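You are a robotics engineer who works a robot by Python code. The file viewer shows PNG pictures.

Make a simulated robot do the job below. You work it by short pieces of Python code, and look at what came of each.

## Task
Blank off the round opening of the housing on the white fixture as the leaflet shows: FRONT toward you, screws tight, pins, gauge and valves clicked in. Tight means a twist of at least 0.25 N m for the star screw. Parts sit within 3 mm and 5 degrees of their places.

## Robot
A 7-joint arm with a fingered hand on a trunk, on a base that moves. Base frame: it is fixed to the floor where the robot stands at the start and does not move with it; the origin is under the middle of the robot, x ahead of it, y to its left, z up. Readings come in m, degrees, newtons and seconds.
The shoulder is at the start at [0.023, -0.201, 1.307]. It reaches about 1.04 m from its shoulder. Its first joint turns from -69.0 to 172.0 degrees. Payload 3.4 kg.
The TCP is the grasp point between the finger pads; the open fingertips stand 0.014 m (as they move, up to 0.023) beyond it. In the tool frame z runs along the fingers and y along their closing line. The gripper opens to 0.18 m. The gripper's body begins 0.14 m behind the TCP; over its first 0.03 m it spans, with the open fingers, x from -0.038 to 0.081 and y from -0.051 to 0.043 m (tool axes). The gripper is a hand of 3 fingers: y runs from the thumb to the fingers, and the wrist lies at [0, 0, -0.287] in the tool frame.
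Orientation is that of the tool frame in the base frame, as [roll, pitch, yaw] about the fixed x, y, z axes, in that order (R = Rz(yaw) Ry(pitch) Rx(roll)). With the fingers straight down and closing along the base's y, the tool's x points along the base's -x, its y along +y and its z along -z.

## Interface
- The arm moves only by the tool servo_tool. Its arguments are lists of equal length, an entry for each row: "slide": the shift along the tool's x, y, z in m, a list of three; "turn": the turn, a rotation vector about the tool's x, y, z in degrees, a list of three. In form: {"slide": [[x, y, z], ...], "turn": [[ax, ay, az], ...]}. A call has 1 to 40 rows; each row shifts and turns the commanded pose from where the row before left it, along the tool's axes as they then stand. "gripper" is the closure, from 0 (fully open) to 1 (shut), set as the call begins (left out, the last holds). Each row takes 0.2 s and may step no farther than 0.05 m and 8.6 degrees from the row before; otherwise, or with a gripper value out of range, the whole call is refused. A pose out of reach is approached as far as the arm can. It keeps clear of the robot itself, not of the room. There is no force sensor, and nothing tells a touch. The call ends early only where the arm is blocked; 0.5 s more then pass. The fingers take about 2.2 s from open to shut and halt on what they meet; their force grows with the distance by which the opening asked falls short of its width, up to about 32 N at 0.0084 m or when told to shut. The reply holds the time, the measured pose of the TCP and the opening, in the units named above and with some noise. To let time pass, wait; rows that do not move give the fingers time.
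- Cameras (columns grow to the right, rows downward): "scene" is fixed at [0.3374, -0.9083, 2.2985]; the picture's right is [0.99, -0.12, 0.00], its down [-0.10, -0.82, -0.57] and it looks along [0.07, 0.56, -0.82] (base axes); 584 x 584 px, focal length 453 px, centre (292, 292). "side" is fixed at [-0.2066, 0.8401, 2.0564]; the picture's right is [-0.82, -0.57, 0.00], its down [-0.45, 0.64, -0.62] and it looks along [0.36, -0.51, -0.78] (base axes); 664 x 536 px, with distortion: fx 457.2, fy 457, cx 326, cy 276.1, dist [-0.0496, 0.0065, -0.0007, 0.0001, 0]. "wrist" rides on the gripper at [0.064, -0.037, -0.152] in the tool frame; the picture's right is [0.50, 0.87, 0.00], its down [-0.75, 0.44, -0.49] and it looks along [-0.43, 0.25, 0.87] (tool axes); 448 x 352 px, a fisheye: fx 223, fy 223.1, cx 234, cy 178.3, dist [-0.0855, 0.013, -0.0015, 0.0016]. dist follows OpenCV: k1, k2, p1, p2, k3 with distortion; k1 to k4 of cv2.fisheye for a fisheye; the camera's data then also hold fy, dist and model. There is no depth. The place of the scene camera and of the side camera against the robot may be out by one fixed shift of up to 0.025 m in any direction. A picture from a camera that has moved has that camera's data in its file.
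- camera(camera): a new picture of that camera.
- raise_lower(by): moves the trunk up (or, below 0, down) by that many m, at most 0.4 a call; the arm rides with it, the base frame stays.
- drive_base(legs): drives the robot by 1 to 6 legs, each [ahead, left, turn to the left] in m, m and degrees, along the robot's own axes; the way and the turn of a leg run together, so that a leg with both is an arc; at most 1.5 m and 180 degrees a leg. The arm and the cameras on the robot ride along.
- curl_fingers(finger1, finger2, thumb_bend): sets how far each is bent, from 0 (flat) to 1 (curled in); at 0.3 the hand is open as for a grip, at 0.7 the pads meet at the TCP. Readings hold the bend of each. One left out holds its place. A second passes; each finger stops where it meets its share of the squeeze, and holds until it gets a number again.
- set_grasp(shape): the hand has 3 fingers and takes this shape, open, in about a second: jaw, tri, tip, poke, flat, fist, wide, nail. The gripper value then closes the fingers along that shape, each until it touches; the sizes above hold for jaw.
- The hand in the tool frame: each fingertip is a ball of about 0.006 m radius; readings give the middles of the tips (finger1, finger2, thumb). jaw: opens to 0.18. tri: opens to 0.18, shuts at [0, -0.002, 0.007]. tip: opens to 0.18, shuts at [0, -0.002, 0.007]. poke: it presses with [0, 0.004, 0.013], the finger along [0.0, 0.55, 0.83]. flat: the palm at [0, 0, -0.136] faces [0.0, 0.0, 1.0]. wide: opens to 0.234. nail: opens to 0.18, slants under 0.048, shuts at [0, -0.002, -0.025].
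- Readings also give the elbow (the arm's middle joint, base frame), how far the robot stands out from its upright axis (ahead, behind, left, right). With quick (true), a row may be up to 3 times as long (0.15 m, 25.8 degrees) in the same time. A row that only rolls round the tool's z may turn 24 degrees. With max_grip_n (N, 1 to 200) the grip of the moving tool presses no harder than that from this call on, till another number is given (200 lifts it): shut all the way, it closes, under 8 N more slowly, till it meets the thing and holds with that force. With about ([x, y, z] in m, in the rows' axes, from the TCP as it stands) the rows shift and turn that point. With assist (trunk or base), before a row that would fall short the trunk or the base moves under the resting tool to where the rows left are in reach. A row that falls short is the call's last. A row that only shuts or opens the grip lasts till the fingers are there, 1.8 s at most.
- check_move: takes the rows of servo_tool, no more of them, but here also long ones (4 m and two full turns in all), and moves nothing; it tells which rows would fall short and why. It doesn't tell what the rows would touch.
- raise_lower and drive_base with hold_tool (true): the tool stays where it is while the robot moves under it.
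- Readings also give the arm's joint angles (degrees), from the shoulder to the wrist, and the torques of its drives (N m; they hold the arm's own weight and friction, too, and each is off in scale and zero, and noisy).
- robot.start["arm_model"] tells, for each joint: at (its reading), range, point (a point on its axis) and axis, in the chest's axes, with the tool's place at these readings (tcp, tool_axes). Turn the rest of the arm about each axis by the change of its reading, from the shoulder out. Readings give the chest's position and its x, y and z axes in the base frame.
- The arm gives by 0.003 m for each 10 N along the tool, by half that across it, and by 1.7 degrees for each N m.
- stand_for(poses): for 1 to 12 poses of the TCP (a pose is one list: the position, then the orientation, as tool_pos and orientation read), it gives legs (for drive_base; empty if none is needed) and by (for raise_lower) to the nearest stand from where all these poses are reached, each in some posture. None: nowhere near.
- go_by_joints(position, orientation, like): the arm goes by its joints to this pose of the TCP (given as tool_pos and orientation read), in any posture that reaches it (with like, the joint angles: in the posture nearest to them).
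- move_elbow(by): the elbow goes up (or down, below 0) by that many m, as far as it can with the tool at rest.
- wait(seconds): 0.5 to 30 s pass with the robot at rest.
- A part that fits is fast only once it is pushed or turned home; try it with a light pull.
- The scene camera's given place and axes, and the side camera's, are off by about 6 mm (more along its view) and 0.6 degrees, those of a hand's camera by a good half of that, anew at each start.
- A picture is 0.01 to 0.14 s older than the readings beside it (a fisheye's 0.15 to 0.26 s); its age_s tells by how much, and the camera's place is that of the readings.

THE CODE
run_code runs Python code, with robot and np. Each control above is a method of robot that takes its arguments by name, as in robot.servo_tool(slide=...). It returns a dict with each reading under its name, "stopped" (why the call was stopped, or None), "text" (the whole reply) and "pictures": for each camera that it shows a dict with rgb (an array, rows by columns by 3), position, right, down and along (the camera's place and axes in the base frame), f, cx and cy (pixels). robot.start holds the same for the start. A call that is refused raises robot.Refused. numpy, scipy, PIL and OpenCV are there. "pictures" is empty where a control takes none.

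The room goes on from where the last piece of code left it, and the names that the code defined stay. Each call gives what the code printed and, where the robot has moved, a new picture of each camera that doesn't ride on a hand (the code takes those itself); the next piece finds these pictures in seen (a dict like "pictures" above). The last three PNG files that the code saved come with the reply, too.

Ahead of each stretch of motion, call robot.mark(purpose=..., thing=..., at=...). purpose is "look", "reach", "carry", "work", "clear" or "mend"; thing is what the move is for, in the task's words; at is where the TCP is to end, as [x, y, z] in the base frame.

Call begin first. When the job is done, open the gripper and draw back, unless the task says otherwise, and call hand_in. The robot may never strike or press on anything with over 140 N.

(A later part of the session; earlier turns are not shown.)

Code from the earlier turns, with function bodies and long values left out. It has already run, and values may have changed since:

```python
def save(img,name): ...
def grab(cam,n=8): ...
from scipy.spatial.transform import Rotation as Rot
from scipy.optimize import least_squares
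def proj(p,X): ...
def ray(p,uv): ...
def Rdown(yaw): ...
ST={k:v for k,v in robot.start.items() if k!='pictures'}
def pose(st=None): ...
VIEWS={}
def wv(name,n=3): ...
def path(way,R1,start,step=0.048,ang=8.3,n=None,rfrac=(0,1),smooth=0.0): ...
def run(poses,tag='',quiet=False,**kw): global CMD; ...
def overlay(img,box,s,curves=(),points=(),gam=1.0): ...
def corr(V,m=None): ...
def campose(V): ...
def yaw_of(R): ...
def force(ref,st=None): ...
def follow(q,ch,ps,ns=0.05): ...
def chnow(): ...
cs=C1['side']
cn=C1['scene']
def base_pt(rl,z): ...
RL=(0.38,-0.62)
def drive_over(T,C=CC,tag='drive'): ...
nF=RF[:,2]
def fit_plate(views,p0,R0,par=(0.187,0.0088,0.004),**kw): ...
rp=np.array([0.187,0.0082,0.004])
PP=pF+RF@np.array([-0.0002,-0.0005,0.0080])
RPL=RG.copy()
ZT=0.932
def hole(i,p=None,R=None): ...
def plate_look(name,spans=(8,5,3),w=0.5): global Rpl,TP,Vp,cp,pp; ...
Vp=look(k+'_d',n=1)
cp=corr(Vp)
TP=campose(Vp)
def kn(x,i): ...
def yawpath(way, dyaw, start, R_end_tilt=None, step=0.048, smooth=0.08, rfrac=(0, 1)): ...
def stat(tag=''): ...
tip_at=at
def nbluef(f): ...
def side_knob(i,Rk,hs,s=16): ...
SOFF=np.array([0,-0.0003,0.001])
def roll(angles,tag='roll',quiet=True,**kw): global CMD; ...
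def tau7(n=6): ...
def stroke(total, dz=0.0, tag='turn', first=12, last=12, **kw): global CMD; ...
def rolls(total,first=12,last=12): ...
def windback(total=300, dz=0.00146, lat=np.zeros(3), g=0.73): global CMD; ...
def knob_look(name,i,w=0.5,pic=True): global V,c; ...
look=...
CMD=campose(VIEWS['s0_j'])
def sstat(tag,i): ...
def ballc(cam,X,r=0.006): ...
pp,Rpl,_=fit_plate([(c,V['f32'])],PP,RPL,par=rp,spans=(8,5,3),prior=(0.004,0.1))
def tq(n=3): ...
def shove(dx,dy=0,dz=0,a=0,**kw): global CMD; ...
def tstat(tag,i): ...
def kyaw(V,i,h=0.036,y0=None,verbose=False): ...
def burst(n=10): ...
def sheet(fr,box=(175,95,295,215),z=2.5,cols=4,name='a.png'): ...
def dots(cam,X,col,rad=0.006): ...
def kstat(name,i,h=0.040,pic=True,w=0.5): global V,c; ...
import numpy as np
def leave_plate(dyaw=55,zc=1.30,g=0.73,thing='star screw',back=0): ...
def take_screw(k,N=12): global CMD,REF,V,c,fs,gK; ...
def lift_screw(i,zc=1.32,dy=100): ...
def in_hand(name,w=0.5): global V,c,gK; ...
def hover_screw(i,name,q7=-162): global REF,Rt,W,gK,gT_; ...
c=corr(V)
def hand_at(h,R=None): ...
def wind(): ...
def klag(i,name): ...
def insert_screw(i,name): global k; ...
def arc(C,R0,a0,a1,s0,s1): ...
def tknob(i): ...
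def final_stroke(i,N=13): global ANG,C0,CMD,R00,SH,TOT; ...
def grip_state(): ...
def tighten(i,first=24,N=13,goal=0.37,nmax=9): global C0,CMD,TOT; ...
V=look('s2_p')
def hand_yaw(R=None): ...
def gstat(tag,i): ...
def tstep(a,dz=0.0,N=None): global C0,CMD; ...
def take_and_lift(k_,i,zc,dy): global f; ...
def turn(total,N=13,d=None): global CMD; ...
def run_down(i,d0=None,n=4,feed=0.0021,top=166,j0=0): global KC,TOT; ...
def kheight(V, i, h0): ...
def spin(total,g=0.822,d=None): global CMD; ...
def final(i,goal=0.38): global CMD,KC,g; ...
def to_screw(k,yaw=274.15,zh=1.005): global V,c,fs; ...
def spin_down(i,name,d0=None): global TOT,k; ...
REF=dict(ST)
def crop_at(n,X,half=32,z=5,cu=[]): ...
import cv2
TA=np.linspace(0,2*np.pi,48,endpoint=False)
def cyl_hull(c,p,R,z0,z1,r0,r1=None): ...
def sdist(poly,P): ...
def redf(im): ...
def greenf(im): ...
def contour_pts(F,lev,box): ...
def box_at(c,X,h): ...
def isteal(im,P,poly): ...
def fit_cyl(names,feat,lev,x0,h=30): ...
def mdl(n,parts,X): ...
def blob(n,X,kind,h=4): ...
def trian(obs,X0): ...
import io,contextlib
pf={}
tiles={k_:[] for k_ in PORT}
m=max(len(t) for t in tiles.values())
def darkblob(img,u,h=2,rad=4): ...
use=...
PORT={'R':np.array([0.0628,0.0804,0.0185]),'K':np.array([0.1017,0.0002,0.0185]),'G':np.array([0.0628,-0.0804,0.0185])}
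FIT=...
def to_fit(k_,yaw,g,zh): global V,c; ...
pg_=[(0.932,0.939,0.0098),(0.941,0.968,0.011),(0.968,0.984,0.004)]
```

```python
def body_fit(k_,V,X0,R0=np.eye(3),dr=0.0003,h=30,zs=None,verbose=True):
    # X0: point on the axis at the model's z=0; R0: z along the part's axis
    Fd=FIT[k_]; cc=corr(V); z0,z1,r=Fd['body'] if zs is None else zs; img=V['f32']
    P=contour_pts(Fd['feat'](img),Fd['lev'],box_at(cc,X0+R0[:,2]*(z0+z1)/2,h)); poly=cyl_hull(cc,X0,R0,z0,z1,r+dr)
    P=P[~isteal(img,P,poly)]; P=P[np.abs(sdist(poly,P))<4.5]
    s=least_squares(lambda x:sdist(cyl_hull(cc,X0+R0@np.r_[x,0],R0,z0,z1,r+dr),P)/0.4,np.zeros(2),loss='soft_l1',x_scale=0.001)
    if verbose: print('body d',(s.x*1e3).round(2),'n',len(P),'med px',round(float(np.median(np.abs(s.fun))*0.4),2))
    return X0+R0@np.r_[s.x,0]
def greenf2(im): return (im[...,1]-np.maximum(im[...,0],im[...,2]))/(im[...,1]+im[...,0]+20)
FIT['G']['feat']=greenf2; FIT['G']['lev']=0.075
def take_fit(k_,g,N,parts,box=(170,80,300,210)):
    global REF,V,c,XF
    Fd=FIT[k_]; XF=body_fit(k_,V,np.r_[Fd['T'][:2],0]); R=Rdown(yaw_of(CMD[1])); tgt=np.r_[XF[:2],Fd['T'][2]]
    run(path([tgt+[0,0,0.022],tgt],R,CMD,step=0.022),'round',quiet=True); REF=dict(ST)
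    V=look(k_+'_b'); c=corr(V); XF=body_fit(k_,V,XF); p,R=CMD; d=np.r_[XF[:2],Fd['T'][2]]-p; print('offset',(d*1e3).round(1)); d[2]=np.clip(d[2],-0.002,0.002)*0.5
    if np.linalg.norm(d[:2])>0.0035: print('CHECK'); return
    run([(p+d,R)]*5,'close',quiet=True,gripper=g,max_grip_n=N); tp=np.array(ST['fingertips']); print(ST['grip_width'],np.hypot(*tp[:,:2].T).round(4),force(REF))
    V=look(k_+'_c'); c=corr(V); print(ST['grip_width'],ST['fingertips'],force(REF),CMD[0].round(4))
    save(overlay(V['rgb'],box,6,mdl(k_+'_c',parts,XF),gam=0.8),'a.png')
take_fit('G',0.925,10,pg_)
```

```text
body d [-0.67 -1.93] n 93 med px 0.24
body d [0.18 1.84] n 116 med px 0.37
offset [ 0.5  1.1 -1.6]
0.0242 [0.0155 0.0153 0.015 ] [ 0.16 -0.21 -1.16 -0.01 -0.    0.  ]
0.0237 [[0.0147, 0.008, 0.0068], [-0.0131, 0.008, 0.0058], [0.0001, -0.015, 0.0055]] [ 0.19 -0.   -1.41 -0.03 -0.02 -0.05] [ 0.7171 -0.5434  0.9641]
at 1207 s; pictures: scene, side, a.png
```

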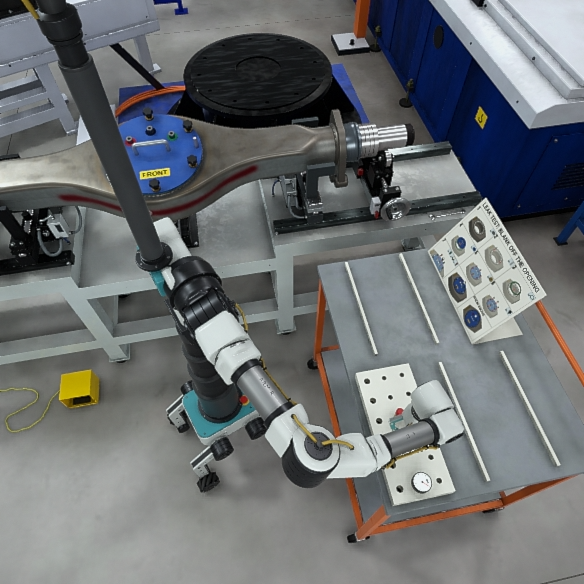

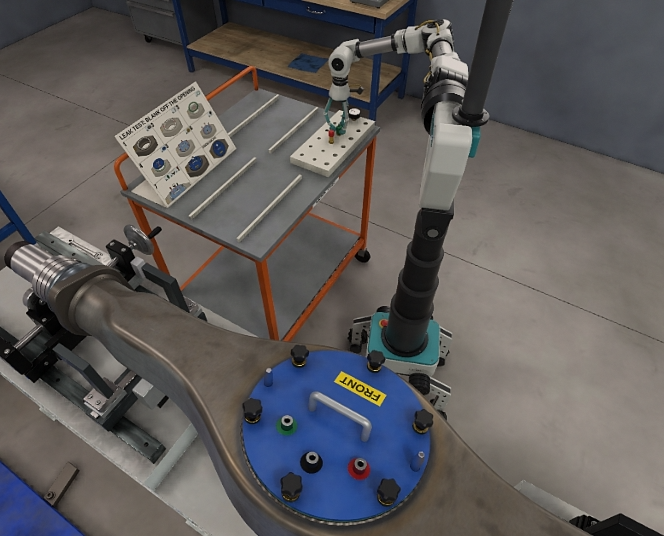

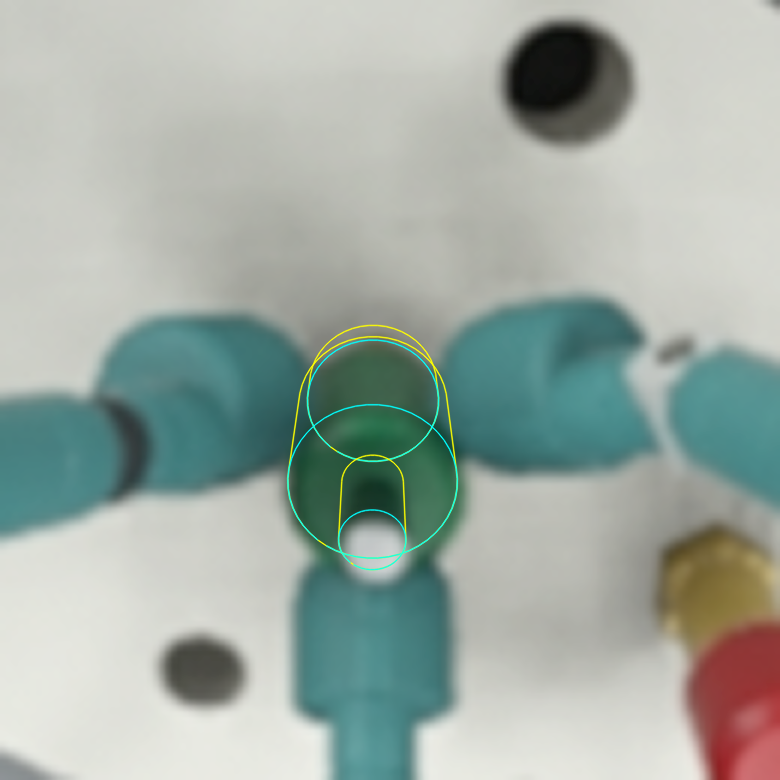

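```python
def port(k_,p=None,R=None): return (PP if p is None else p)+(RPL if R is None else R)@PORT[k_]
def lift_fit(k_,dy,zc=1.31):
    robot.mark(purpose='carry',thing=FIT[k_]['name'],at=list(map(float,port(k_)+nF*(FIT[k_]['T'][2]-ZT))))
    p,R=CMD; ps=[(p+[0,0,d],R) for d in (0.007,0.018,0.034)]
    ps+=yawpath([p+[0,0,0.14],base_pt(RL,zc)],dy,ps[-1],None,step=0.0499,smooth=0.08,rfrac=(0.1,1))
    run(ps,'lift',quiet=True); print(len(ps),ST['tool_pos'],ST['joint angles'],ST['grip_width'],np.hypot(*np.array(ST['fingertips'])[:,:2].T).round(4))
def side_hand(zs=(0,0.032,0.047),half=22,z=14,off=np.zeros(3),cam='side',n=12):
    Sx=grab(cam,n); cc=cs if cam=='side' else cn; p,R=CMD; u=proj(cc,(p+R[:,2]*0.02)[None])[0].astype(int)
    cu=[(proj(cc,np.array([p+off+R[:,2]*zs[0],p+off+R[:,2]*zs[-1]])),(255,0,0))]+[(proj(cc,p+off+np.c_[0.005*np.cos(TA),0.005*np.sin(TA),z_+0*TA]@R.T),(255,0,0)) for z_ in zs[1:]]
    return overlay(Sx['rgb'],(u[0]-half,max(u[1]-half,0),u[0]+half,max(u[1]-half,0)+2*half),z,cu,gam=0.7),overlay(Sx['rgb'],(u[0]-half,max(u[1]-half,0),u[0]+half,max(u[1]-half,0)+2*half),z,[],gam=0.7)
lift_fit('G',35)
V=look('G_d'); c=corr(V)
save(np.hstack(side_hand()),'b.png'); save(overlay(V['rgb'],(190,110,280,210),8,[],gam=0.8),'a.png')
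```

```text
11 [0.7114, -0.5534, 1.3123] [6.3, 108.5, 2.9, 75.8, -74.7, 103.3, 62.6] 0.0237 [0.0167 0.0153 0.015 ]
at 1211 s; pictures: scene, side, b.png, a.png
```

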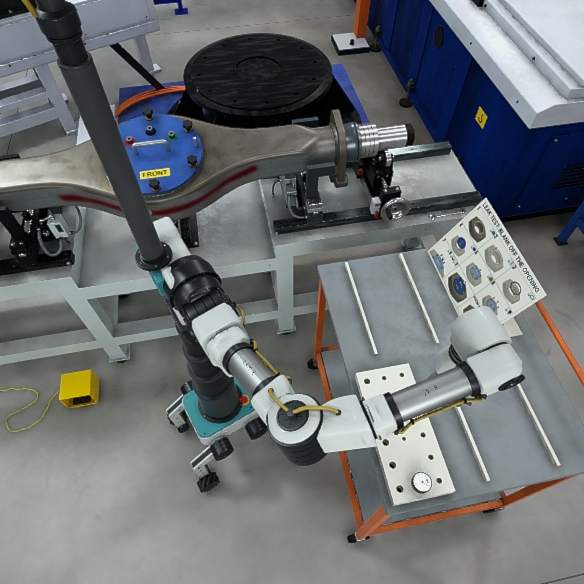

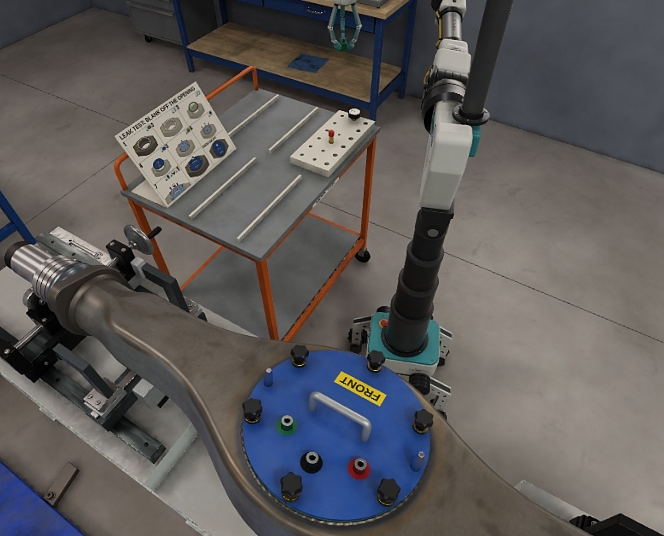

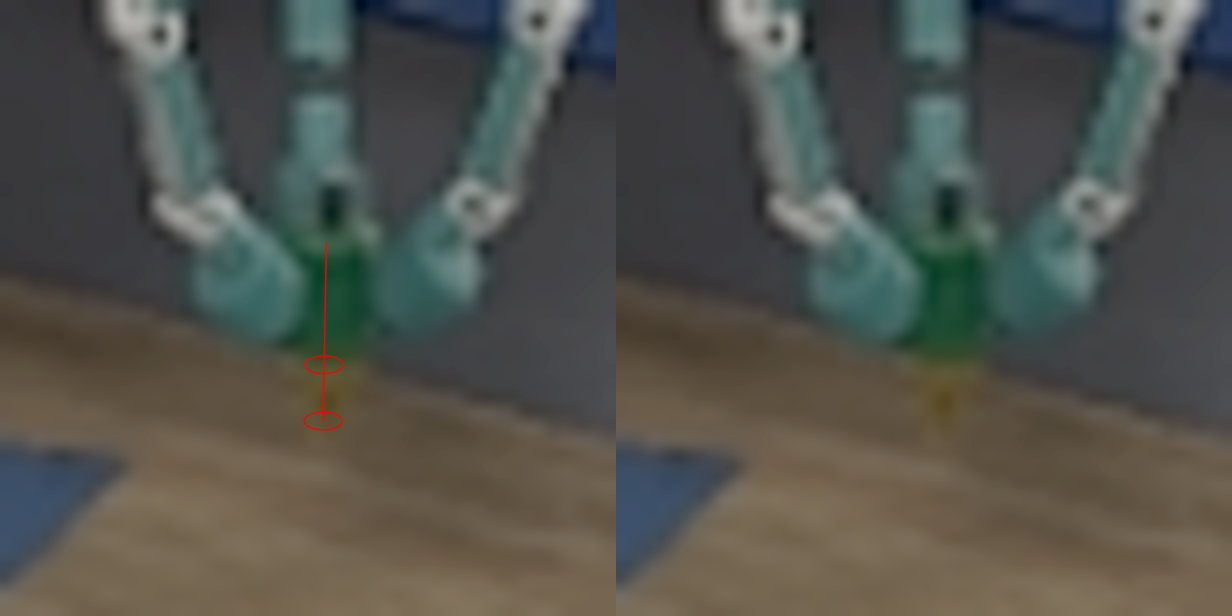

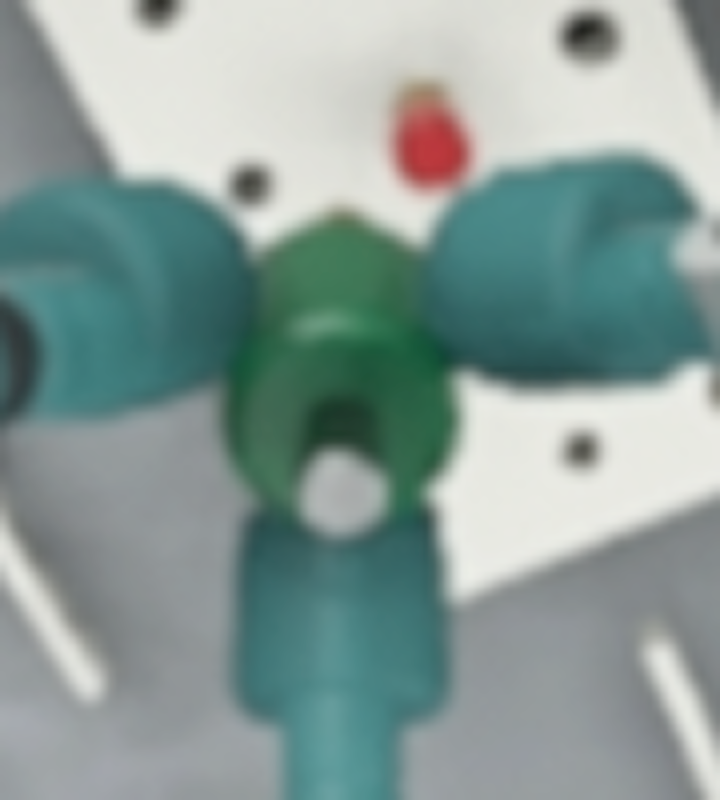

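```python
def Rport(bearing):
    # tool orientation along the plate's normal with finger 1 at this bearing of the plate's frame
    return RPL@Rdown(bearing+30)
def hover_fit(k_,bearing,Lt,h=0.017):
    global REF
    H=port(k_)+nF*(Lt+h); drive_over(H+np.array([0,-0.025,0]))
    R1=Rport(bearing); ps=path([H],R1,CMD); q=follow(np.array(ST['joint angles']),chnow(),ps); print(len(ps),'q',q[0].round(0),'margin',round(q[1],1))
    run(ps,'hover',quiet=True); print(ST['joint angles'])
    plate_look(k_+'_e'); REF=dict(ST)
hover_fit('G',-12-30+(-0)+ -0+ -0+30-0 if 0 else 228,0.047)
p,R=TP; X=port('G',pp,Rpl)
ring=lambda C,r,Rr=RPL:proj(cp,C+r*(np.outer(np.cos(TA),Rr[:,0])+np.outer(np.sin(TA),Rr[:,1])))
save(overlay(Vp['rgb'],(185,90,285,210),8,[(ring(X,0.012),(255,0,0)),(ring(X,0.005),(255,0,0)),(ring(X-nF*0.0185,0.019),(255,0,255)),(ring(p+R[:,2]*0.047,0.0045),(0,255,0))],gam=0.7),'a.png')
save(np.hstack(side_hand(off=SOFF,half=26,z=12)),'b.png'); print('hand rel port',((p-X)@RPL*1e3).round(1))
```

```text
[drive] t=1216.7 stop=None pos=[0.0359, 0.5952, 1.313] ori=[-180.0, -0.1, -15.2] w=0.0236 base=[0.0571, -0.1353, 150.1]
    q=[6.7, 108.3, 2.7, 75.9, -74.8, 103.3, 62.6] tau=[7.19, 19.38, 7.66, -1.24, 0.56, 0.03, 0.21] chestz=1.3882
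    tips=[[0.0147, 0.008, 0.0068], [-0.0131, 0.008, 0.0058], [0.0001, -0.015, 0.0055]] bend=[0.66, 0.66, 0.65]
2 q [ 32. 107. -24.  88. -85.  90.  58.] margin 16.2
[31.9, 107.6, -23.3, 89.8, -84.7, 90.9, 60.0]
fit [-0.0262  0.5664  1.1705] [  0.08 -12.65  94.18] par [0.187  0.0082 0.004 ] n [75] med px 0.11 sd [0.15 0.18 0.21] [0.08 0.08 0.1 ] [0. 0. 0.]
d plate [-0.4 -1.   1.3] [ 0.02 -0.01 -0.  ]
hand rel port [-1.1 -0.5 62.1]
at 1219 s; pictures: scene, side, a.png, b.png
```

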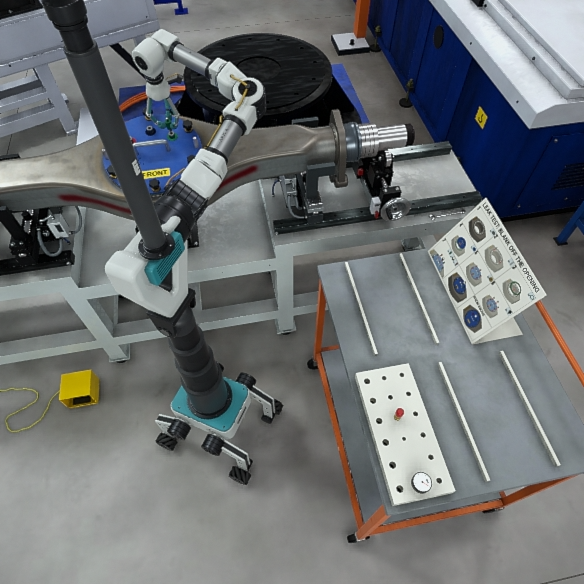

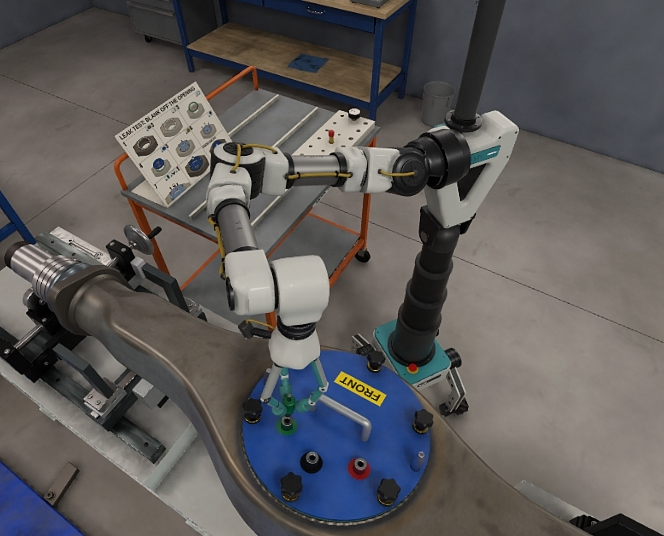

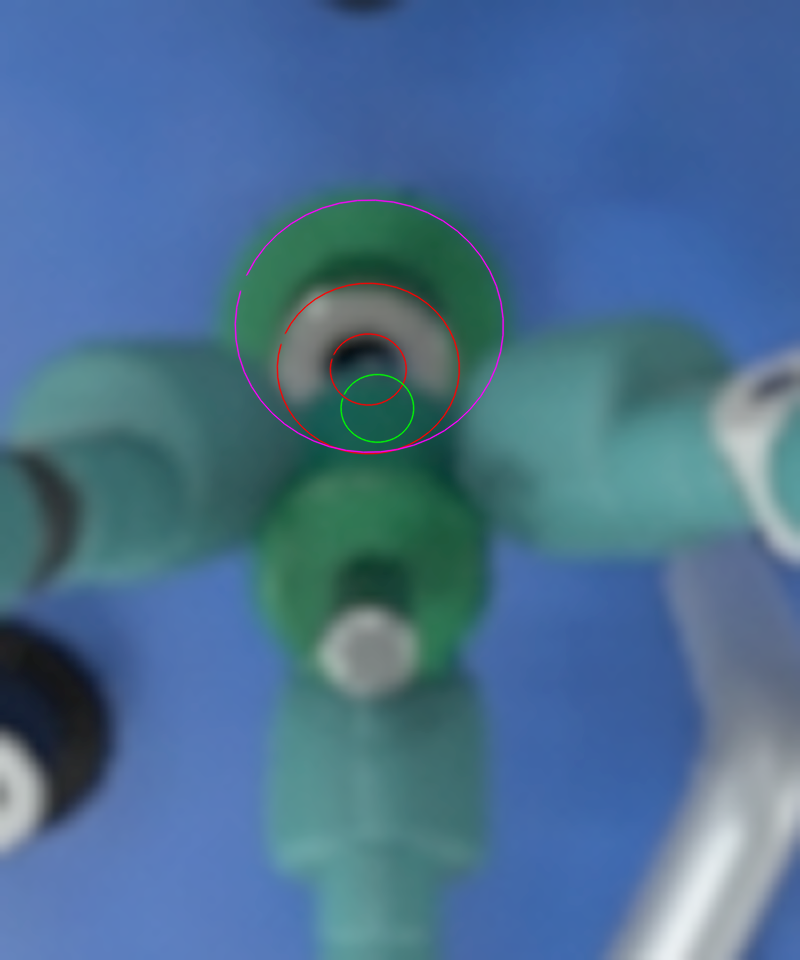

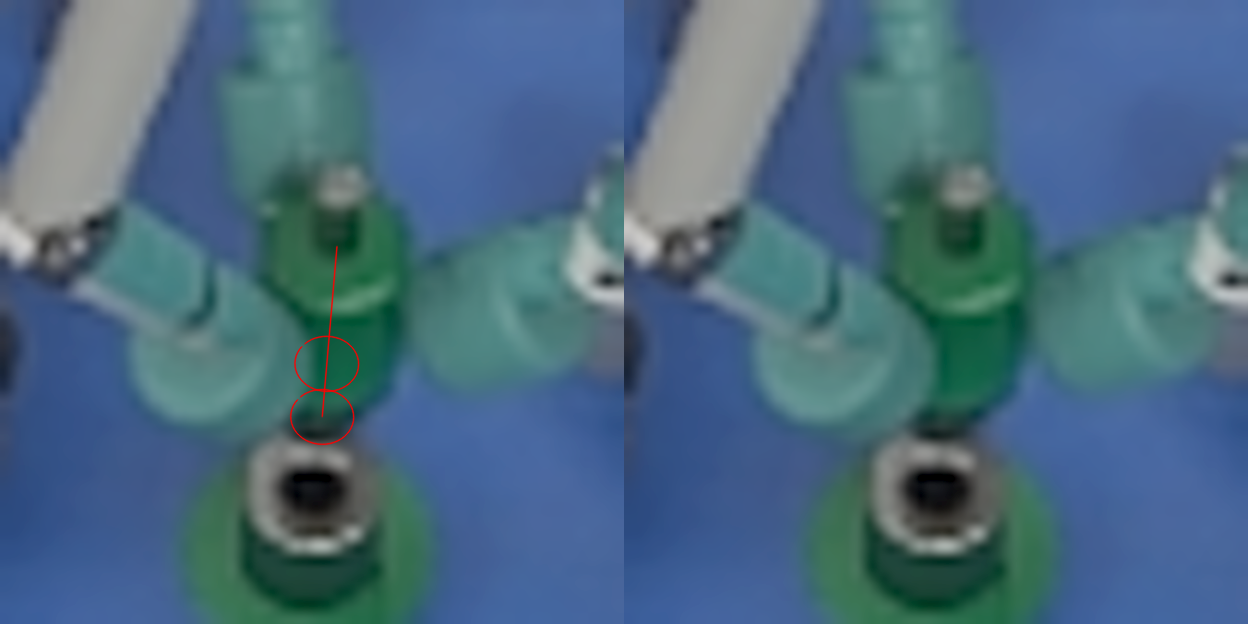

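```python
Rt=Rport(228); W=port('G',pp,Rpl)+Rt@np.array([0.5,0.87,0])*(-0.0004); gT_=np.array([-0.0003,-0.0005,0.047])
def fstat(tag):
    f=stat(tag); tp=np.array(ST['fingertips']); print('     r',(np.hypot(tp[:,0],tp[:,1])*1e3).round(1),'z',(tp[:,2]*1e3).round(1),'t',ST['time_s']); return f
run([tip_at(0.008),tip_at(0.002),tip_at(-0.004)],'in',quiet=True); f=fstat('in')
if f[2]<3:
    run([tip_at(-0.009),tip_at(-0.013)],'in',quiet=True); f=fstat('in')
V=wv('G_f',3); c=corr(V); save(overlay(V['rgb'],(185,90,285,210),7,[],gam=0.7),'a.png')
CM_=CMD; CMD=campose(V); save(np.hstack(side_hand(off=SOFF,half=26,z=12)),'b.png'); CMD=CM_
```

```text
in F [ 0.3 -0.4  3.8] M [0.01 0.02 0.06] tip meas [ 0.8  2.6 -3.2] cmd -4.0 w 0.0236 q7 60.1 tau7 0.25
     r [16.7 15.3 15. ] z [6.8 5.8 5.5] t 1219.9
at 1220 s; pictures: scene, side, a.png, b.png
```

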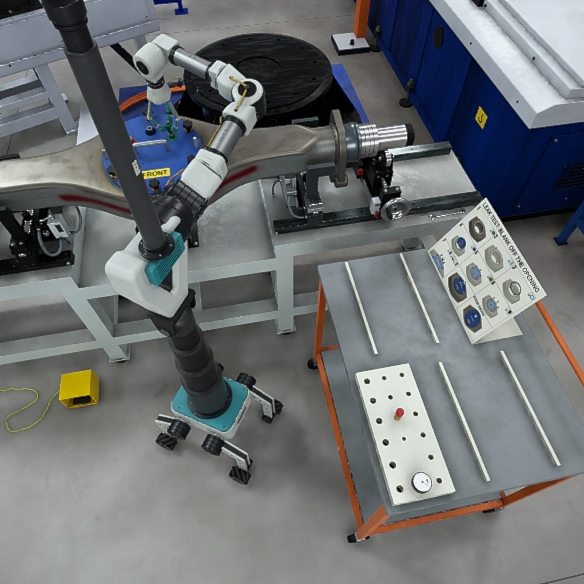

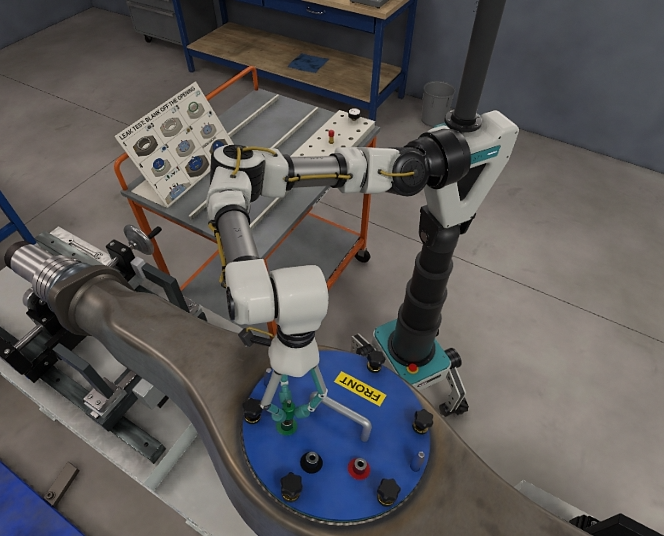

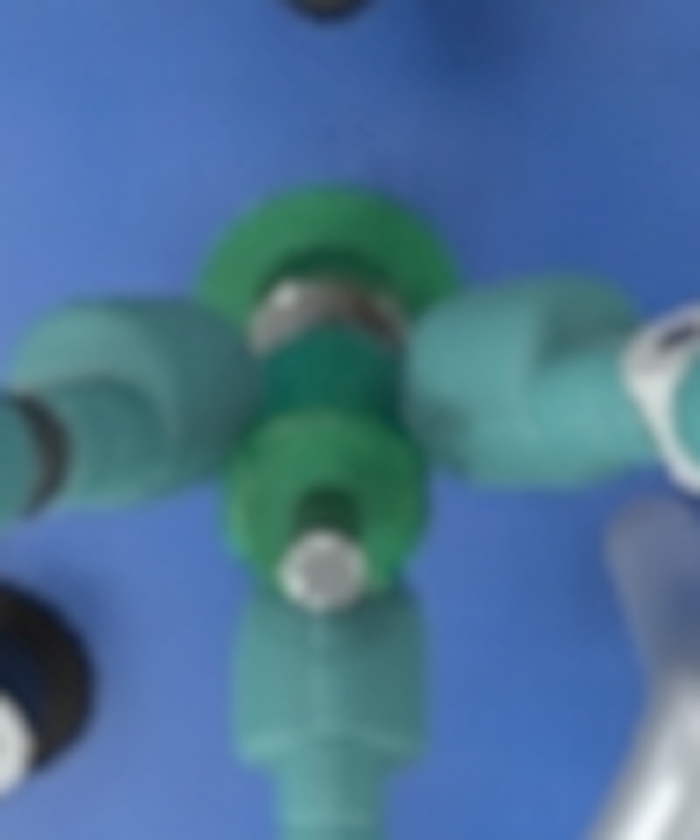

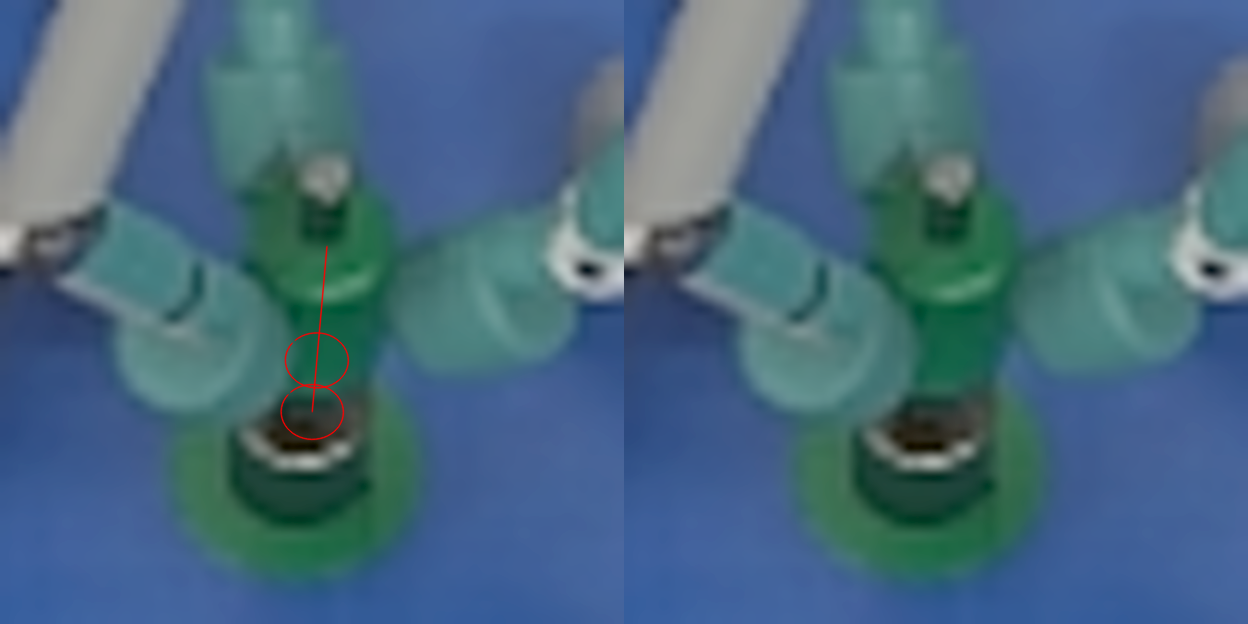

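```python
W=W-RPL@np.array([-0.51,0.86,0])*0.0012
run([tip_at(-0.0045),tip_at(-0.007)],'in',quiet=True); f=fstat('in')
V=wv('G_g',3); c=corr(V); save(overlay(V['rgb'],(185,90,285,210),7,[],gam=0.7),'a.png')
CM_=CMD; CMD=campose(V); save(np.hstack(side_hand(off=SOFF,half=26,z=12)),'b.png'); CMD=CM_
```

```text
in F [-0.3  0.6  3.1] M [ 0.01 -0.   -0.01] tip meas [ 0.4  0.7 -5.1] cmd -7.0 w 0.0233 q7 59.8 tau7 0.18
     r [14.9 14.4 16.2] z [6.5 5.8 5.5] t 1220.8
at 1221 s; pictures: scene, side, a.png, b.png
```

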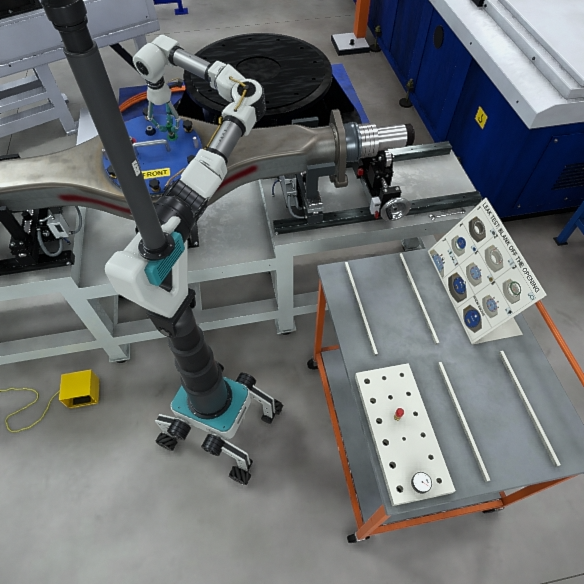

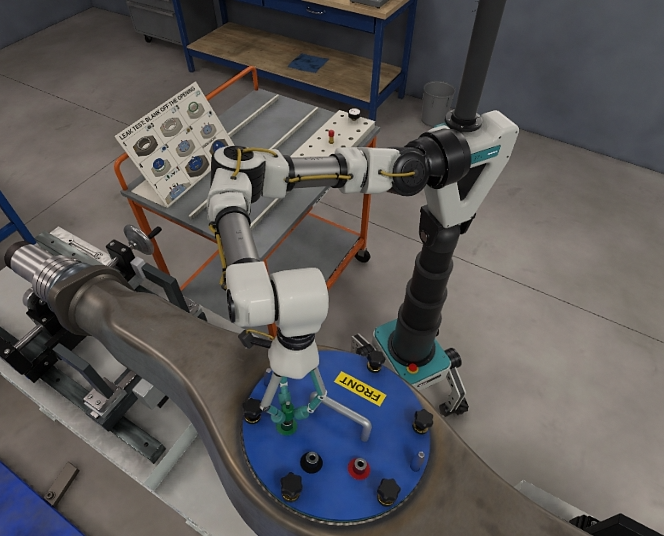

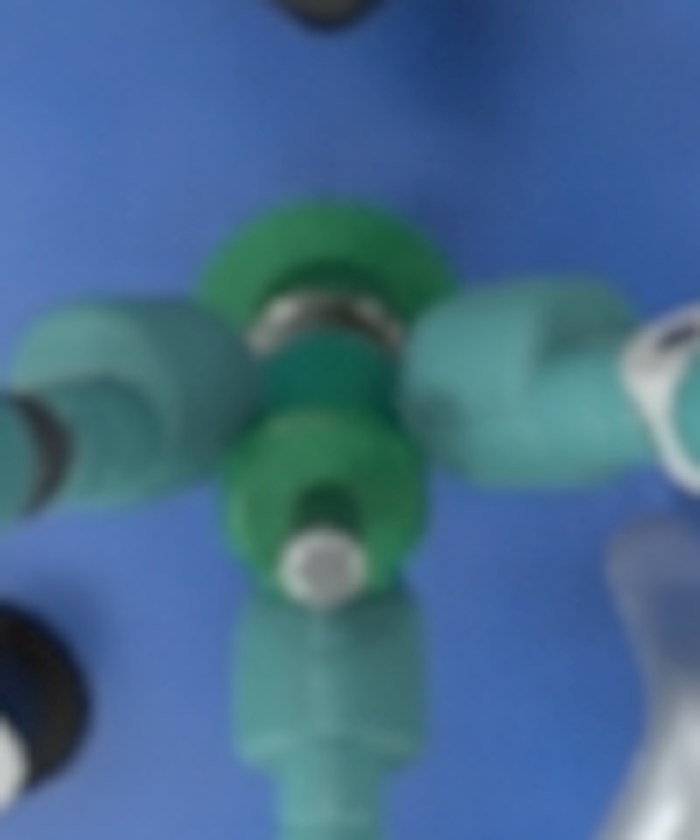

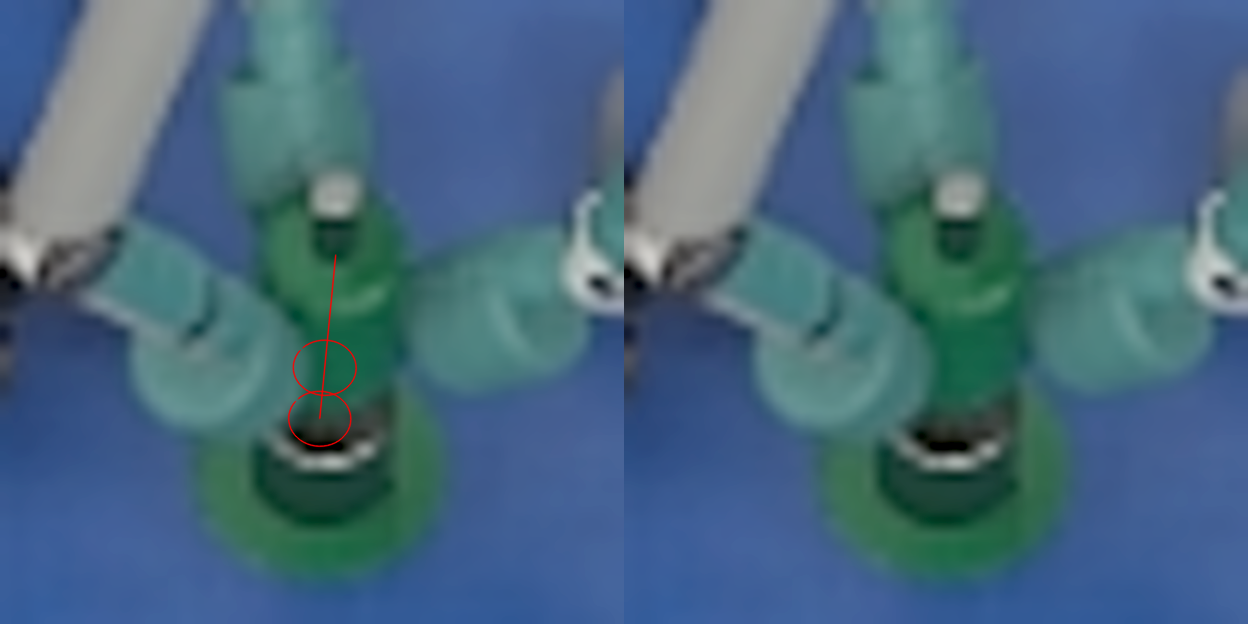

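```python
robot.mark(purpose='work',thing='green valve',at=list(map(float,W+nF*0.032)))
run([tip_at(-0.011),tip_at(-0.015)],'press',quiet=True); f=fstat('press'); dcmd=-0.015
while f[2]<14 and dcmd>-0.027:
    dcmd-=0.004; run([tip_at(dcmd)],'press',quiet=True); f=fstat('press')
V=wv('G_h',3); c=corr(V); save(overlay(V['rgb'],(185,90,285,210),7,[],gam=0.7),'a.png')
CM_=CMD; CMD=campose(V); save(np.hstack(side_hand(off=SOFF,half=26,z=12)),'b.png'); CMD=CM_
```

```text
press F [-0.4  0.8  8.9] M [-0.03 -0.02 -0.01] tip meas [-0.1  1.4 -8.9] cmd -15.0 w 0.0233 q7 59.6 tau7 0.18
     r [15.8 14.4 16.2] z [5.5 5.8 5.5] t 1221.5
press F [-0.6  0.7 12.6] M [-0.04  0.   -0.03] tip meas [ -0.4   2.3 -10.5] cmd -19.0 w 0.024 q7 59.4 tau7 0.16
     r [15.8 14.4 16.2] z [5.5 5.8 5.5] t 1222.2
press F [ 1.9  4.4 13.6] M [-0.   -0.02  0.03] tip meas [  1.3   2.9 -13.9] cmd -23.0 w 0.0244 q7 59.4 tau7 0.22
     r [14.3 10.9 13.7] z [5.4 5.4 4.8] t 1222.9
press F [ 0.7  4.8 14.6] M [-0.01 -0.01  0.02] tip meas [  1.1   3.8 -17.4] cmd -27.0 w 0.0229 q7 59.1 tau7 0.21
     r [14.5 10.9 13.1] z [5.  5.4 5. ] t 1223.7
at 1225 s; pictures: scene, side, a.png, b.png
```

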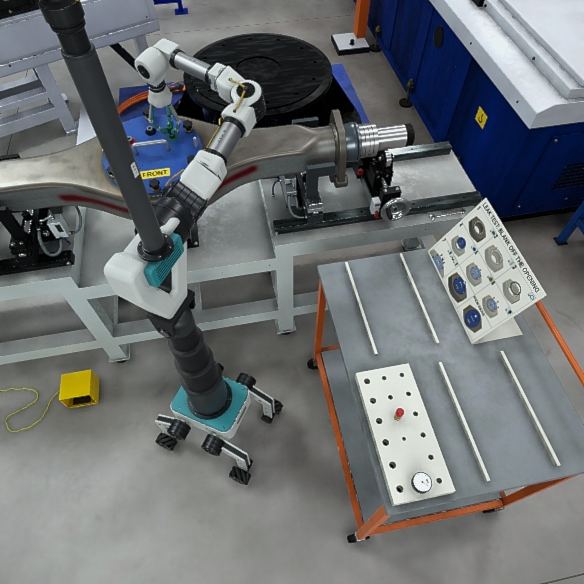

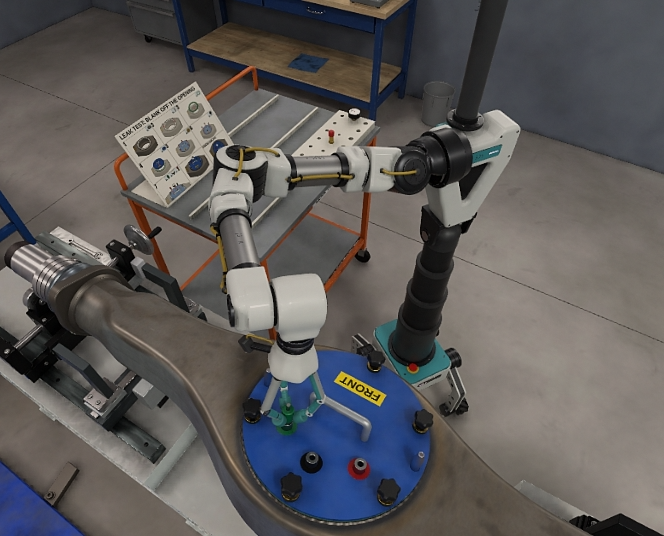

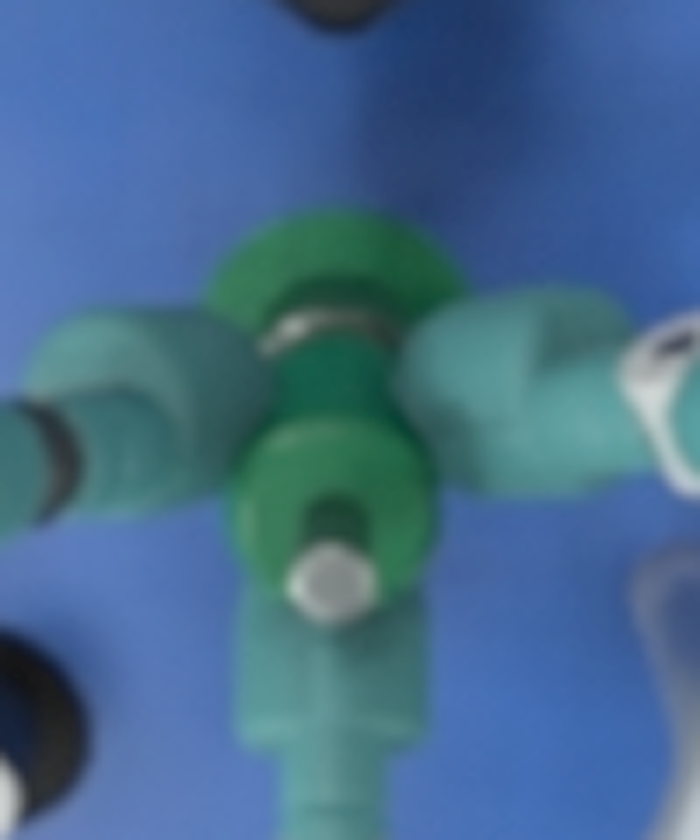

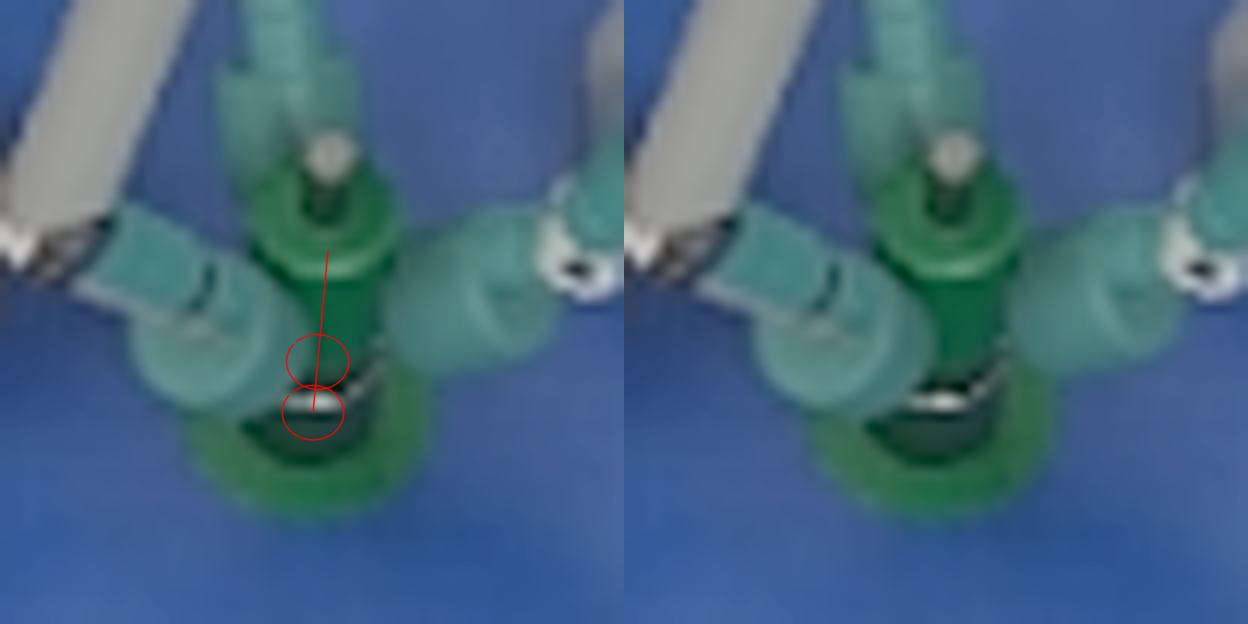

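```python
Sx=grab('side',24); X0=PP+RPL@np.r_[PORT['G'][:2],0]+SOFF
ringS=lambda C,r:proj(cs,C+r*(np.outer(np.cos(TA),RPL[:,0])+np.outer(np.sin(TA),RPL[:,1])))
u=proj(cs,(X0+nF*0.035)[None])[0].astype(int)
cu=[(ringS(X0,0.0205),(255,0,255)),(ringS(X0+nF*0.0185,0.012),(255,0,0)),(ringS(X0+nF*0.0545,0.011),(255,255,0)),(ringS(X0+nF*0.0705,0.004),(255,255,0))]
A=overlay(Sx['rgb'],(u[0]-18,u[1]-22,u[0]+18,u[1]+22),16,cu,gam=0.7)
X1=PP+RPL@np.r_[PORT['R'][:2],0]+SOFF; u=proj(cs,(X1+nF*0.035)[None])[0].astype(int)
B=overlay(Sx['rgb'],(u[0]-18,u[1]-22,u[0]+18,u[1]+22),16,[(ringS(X1,0.0205),(255,0,255)),(ringS(X1+nF*0.0185,0.012),(255,0,0))],gam=0.7)
save(np.hstack([A,B]),'b.png'); print(np.diff(proj(cs,np.array([X0+nF*0.07,X0+nF*0.071])),axis=0)*16)
for n in ('G_c','G_d','G_e','G_g','G_h'):
    Vv=VIEWS[n]; cc=corr(Vv); p,R=campose(Vv); L=Vv['f32'].min(2); S=L[160:185,220:243]; w=np.clip(S-(S.max()+np.median(S))/2,0,None); yy,xx=np.mgrid[160:185,220:243]
    uu=np.array([(w*xx).sum()/w.sum(),(w*yy).sum()/w.sum()]); d=ray(cc,uu[None])[0] if 0 else None
    s=least_squares(lambda x:proj(cc,(p+R@np.array([0.5*x[0],0.87*x[0],x[1]]))[None])[0]-uu,[0,-0.02],x_scale=0.001); print(n,uu.round(2),(s.x*1e3).round(1))
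```

```text
[[ 0.4451 -4.9192]]
G_c [231.89 171.75] [  0.3 -19.4]
G_d [232.1  171.29] [  0.4 -18.7]
G_e [229.24 170.73] [ -1.6 -17.8]
G_g [228.57 170.28] [ -2.1 -17.1]
G_h [229.8  173.09] [ -1.2 -21.5]
at 1230 s; pictures: b.png
```

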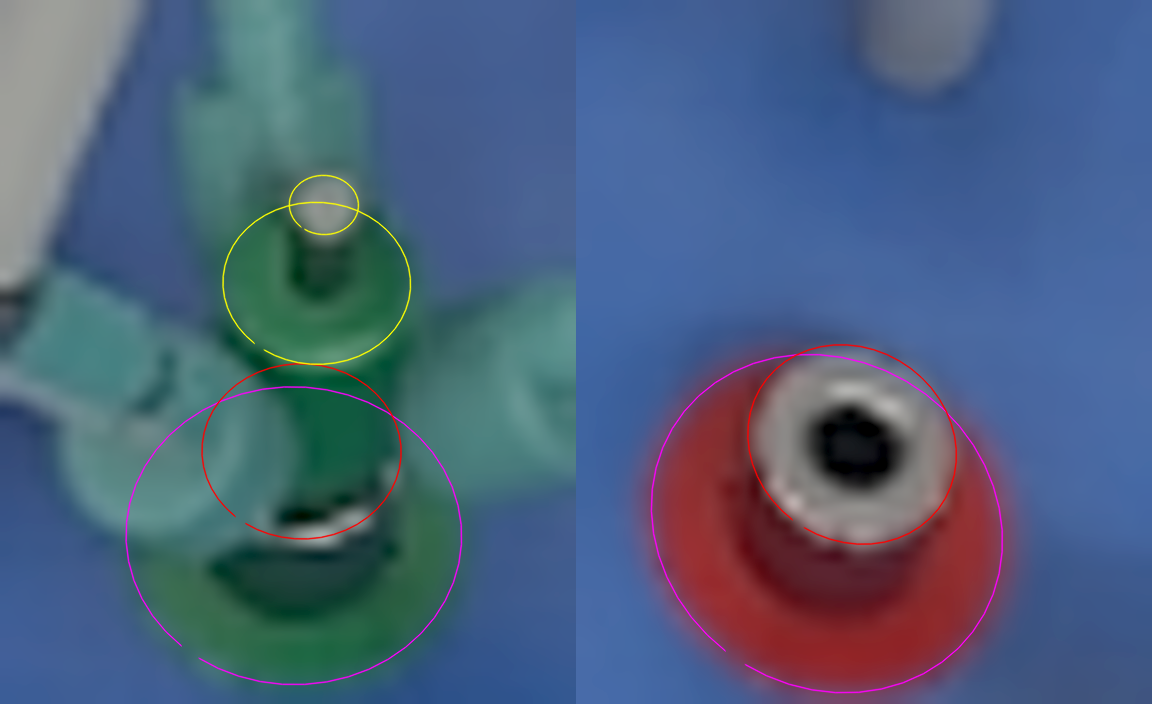

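```python
def topblob(X,kind=1,n=12,h=3):
    Sx=grab('side',n); u=proj(cs,(X+SOFF)[None])[0]; L=Sx['f32'].min(2) if kind>0 else -Sx['f32'].mean(2); x0,y0=int(round(u[0])),int(round(u[1]))
    S=L[y0-h-2:y0+h+1,x0-h:x0+h+1]; w=np.clip(S-(S.max()+np.median(S))/2,0,None); yy,xx=np.mgrid[y0-h-2:y0+h+1,x0-h:x0+h+1]
    uu=np.array([(w*xx).sum()/w.sum(),(w*yy).sum()/w.sum()]); J=(proj(cs,(X+SOFF+nF*0.001)[None])[0]-u); return round(float((uu-u)@J/(J@J)),1),uu.round(2)
XT=port('G')+nF*0.052; print('before',topblob(XT))
run([tip_at(-0.020),tip_at(-0.0135)],'pull',quiet=True); f=fstat('pull'); print(topblob(XT))
if f[2]>-4.5:
    run([tip_at(-0.011)],'pull',quiet=True); f=fstat('pull'); print(topblob(XT))
CM_=CMD; CMD=pose(); save(np.hstack(side_hand(off=SOFF,half=26,z=12)),'b.png'); CMD=CM_
```

```text
before (0.0, array([287.94, 404.32]))
pull F [ 0.6  2.9 13.1] M [0.01 0.02 0.04] tip meas [ 1.7  2.4 -5. ] cmd -13.5 w 0.0225 q7 59.3 tau7 0.23
     r [12.9 12.8 13.1] z [4.7 4.3 5. ] t 1235.7
(0.0, array([287.94, 404.32]))
pull F [ 0.8  3.1 13.8] M [0.01 0.02 0.05] tip meas [ 0.8  1.6 -4. ] cmd -11.0 w 0.0222 q7 59.3 tau7 0.24
     r [12.9 12.2 14.5] z [4.7 6.8 5. ] t 1237.5
(0.2, array([287.88, 404.26]))
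at 1239 s; pictures: scene, side, b.png
```

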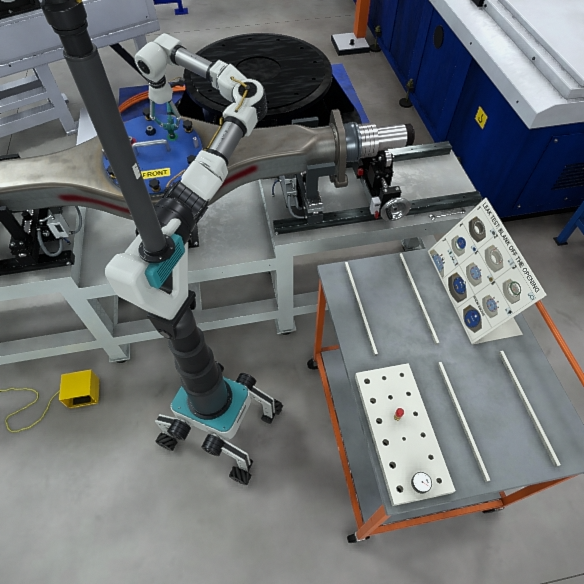

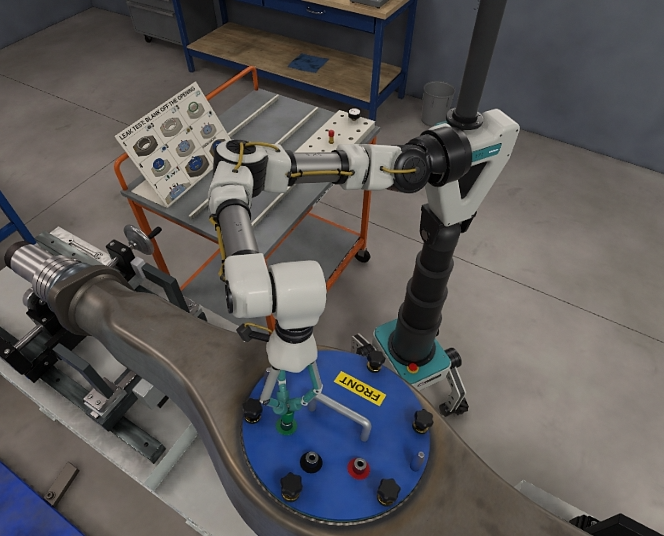

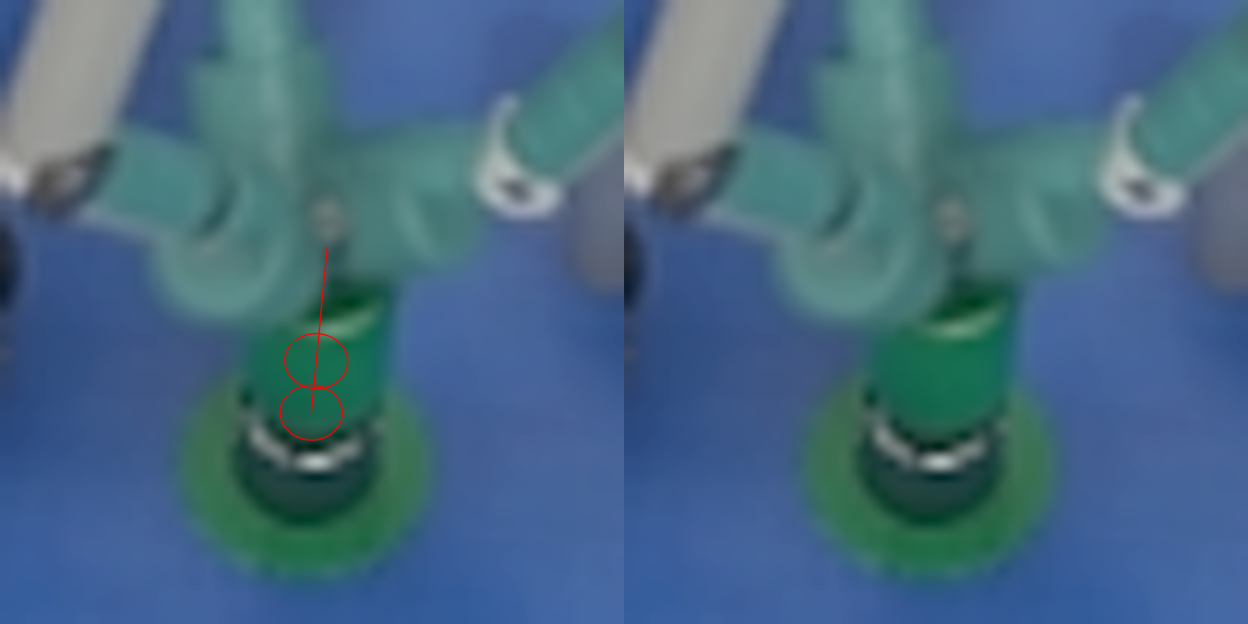

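```python
run([CMD,CMD,tip_at(-0.013)],'press',quiet=True,gripper=0.97,max_grip_n=15); f=fstat('press'); 
if ((np.array(ST['tool_pos'])+CMD[1]@gT_-W)@nF)>-0.006:
    run([tip_at(-0.016),tip_at(-0.019)],'press',quiet=True); f=fstat('press')
print(topblob(XT))
V=wv('G_i',3); c=corr(V); save(overlay(V['rgb'],(185,90,285,210),7,[],gam=0.7),'a.png')
CM_=CMD; CMD=pose(); save(np.hstack(side_hand(off=SOFF,half=26,z=12)),'b.png'); CMD=CM_
```

```text
press F [-0.1 -3.6 28.5] M [-0.03  0.01 -0.04] tip meas [-1.2 -1.4  2.4] cmd -13.0 w 0.0109 q7 59.2 tau7 0.15
     r [10.   9.6 10.5] z [7.4 5.3 6.9] t 1244.2
press F [-1.3 -4.8 33.3] M [-0.02  0.01 -0.1 ] tip meas [-1.  -4.1  2. ] cmd -19.0 w 0.0115 q7 58.9 tau7 0.09
     r [10.   9.8 10.5] z [7.4 4.6 6.9] t 1245.1
(-1.0, array([287.94, 404.64]))
at 1247 s; pictures: scene, side, a.png, b.png
```

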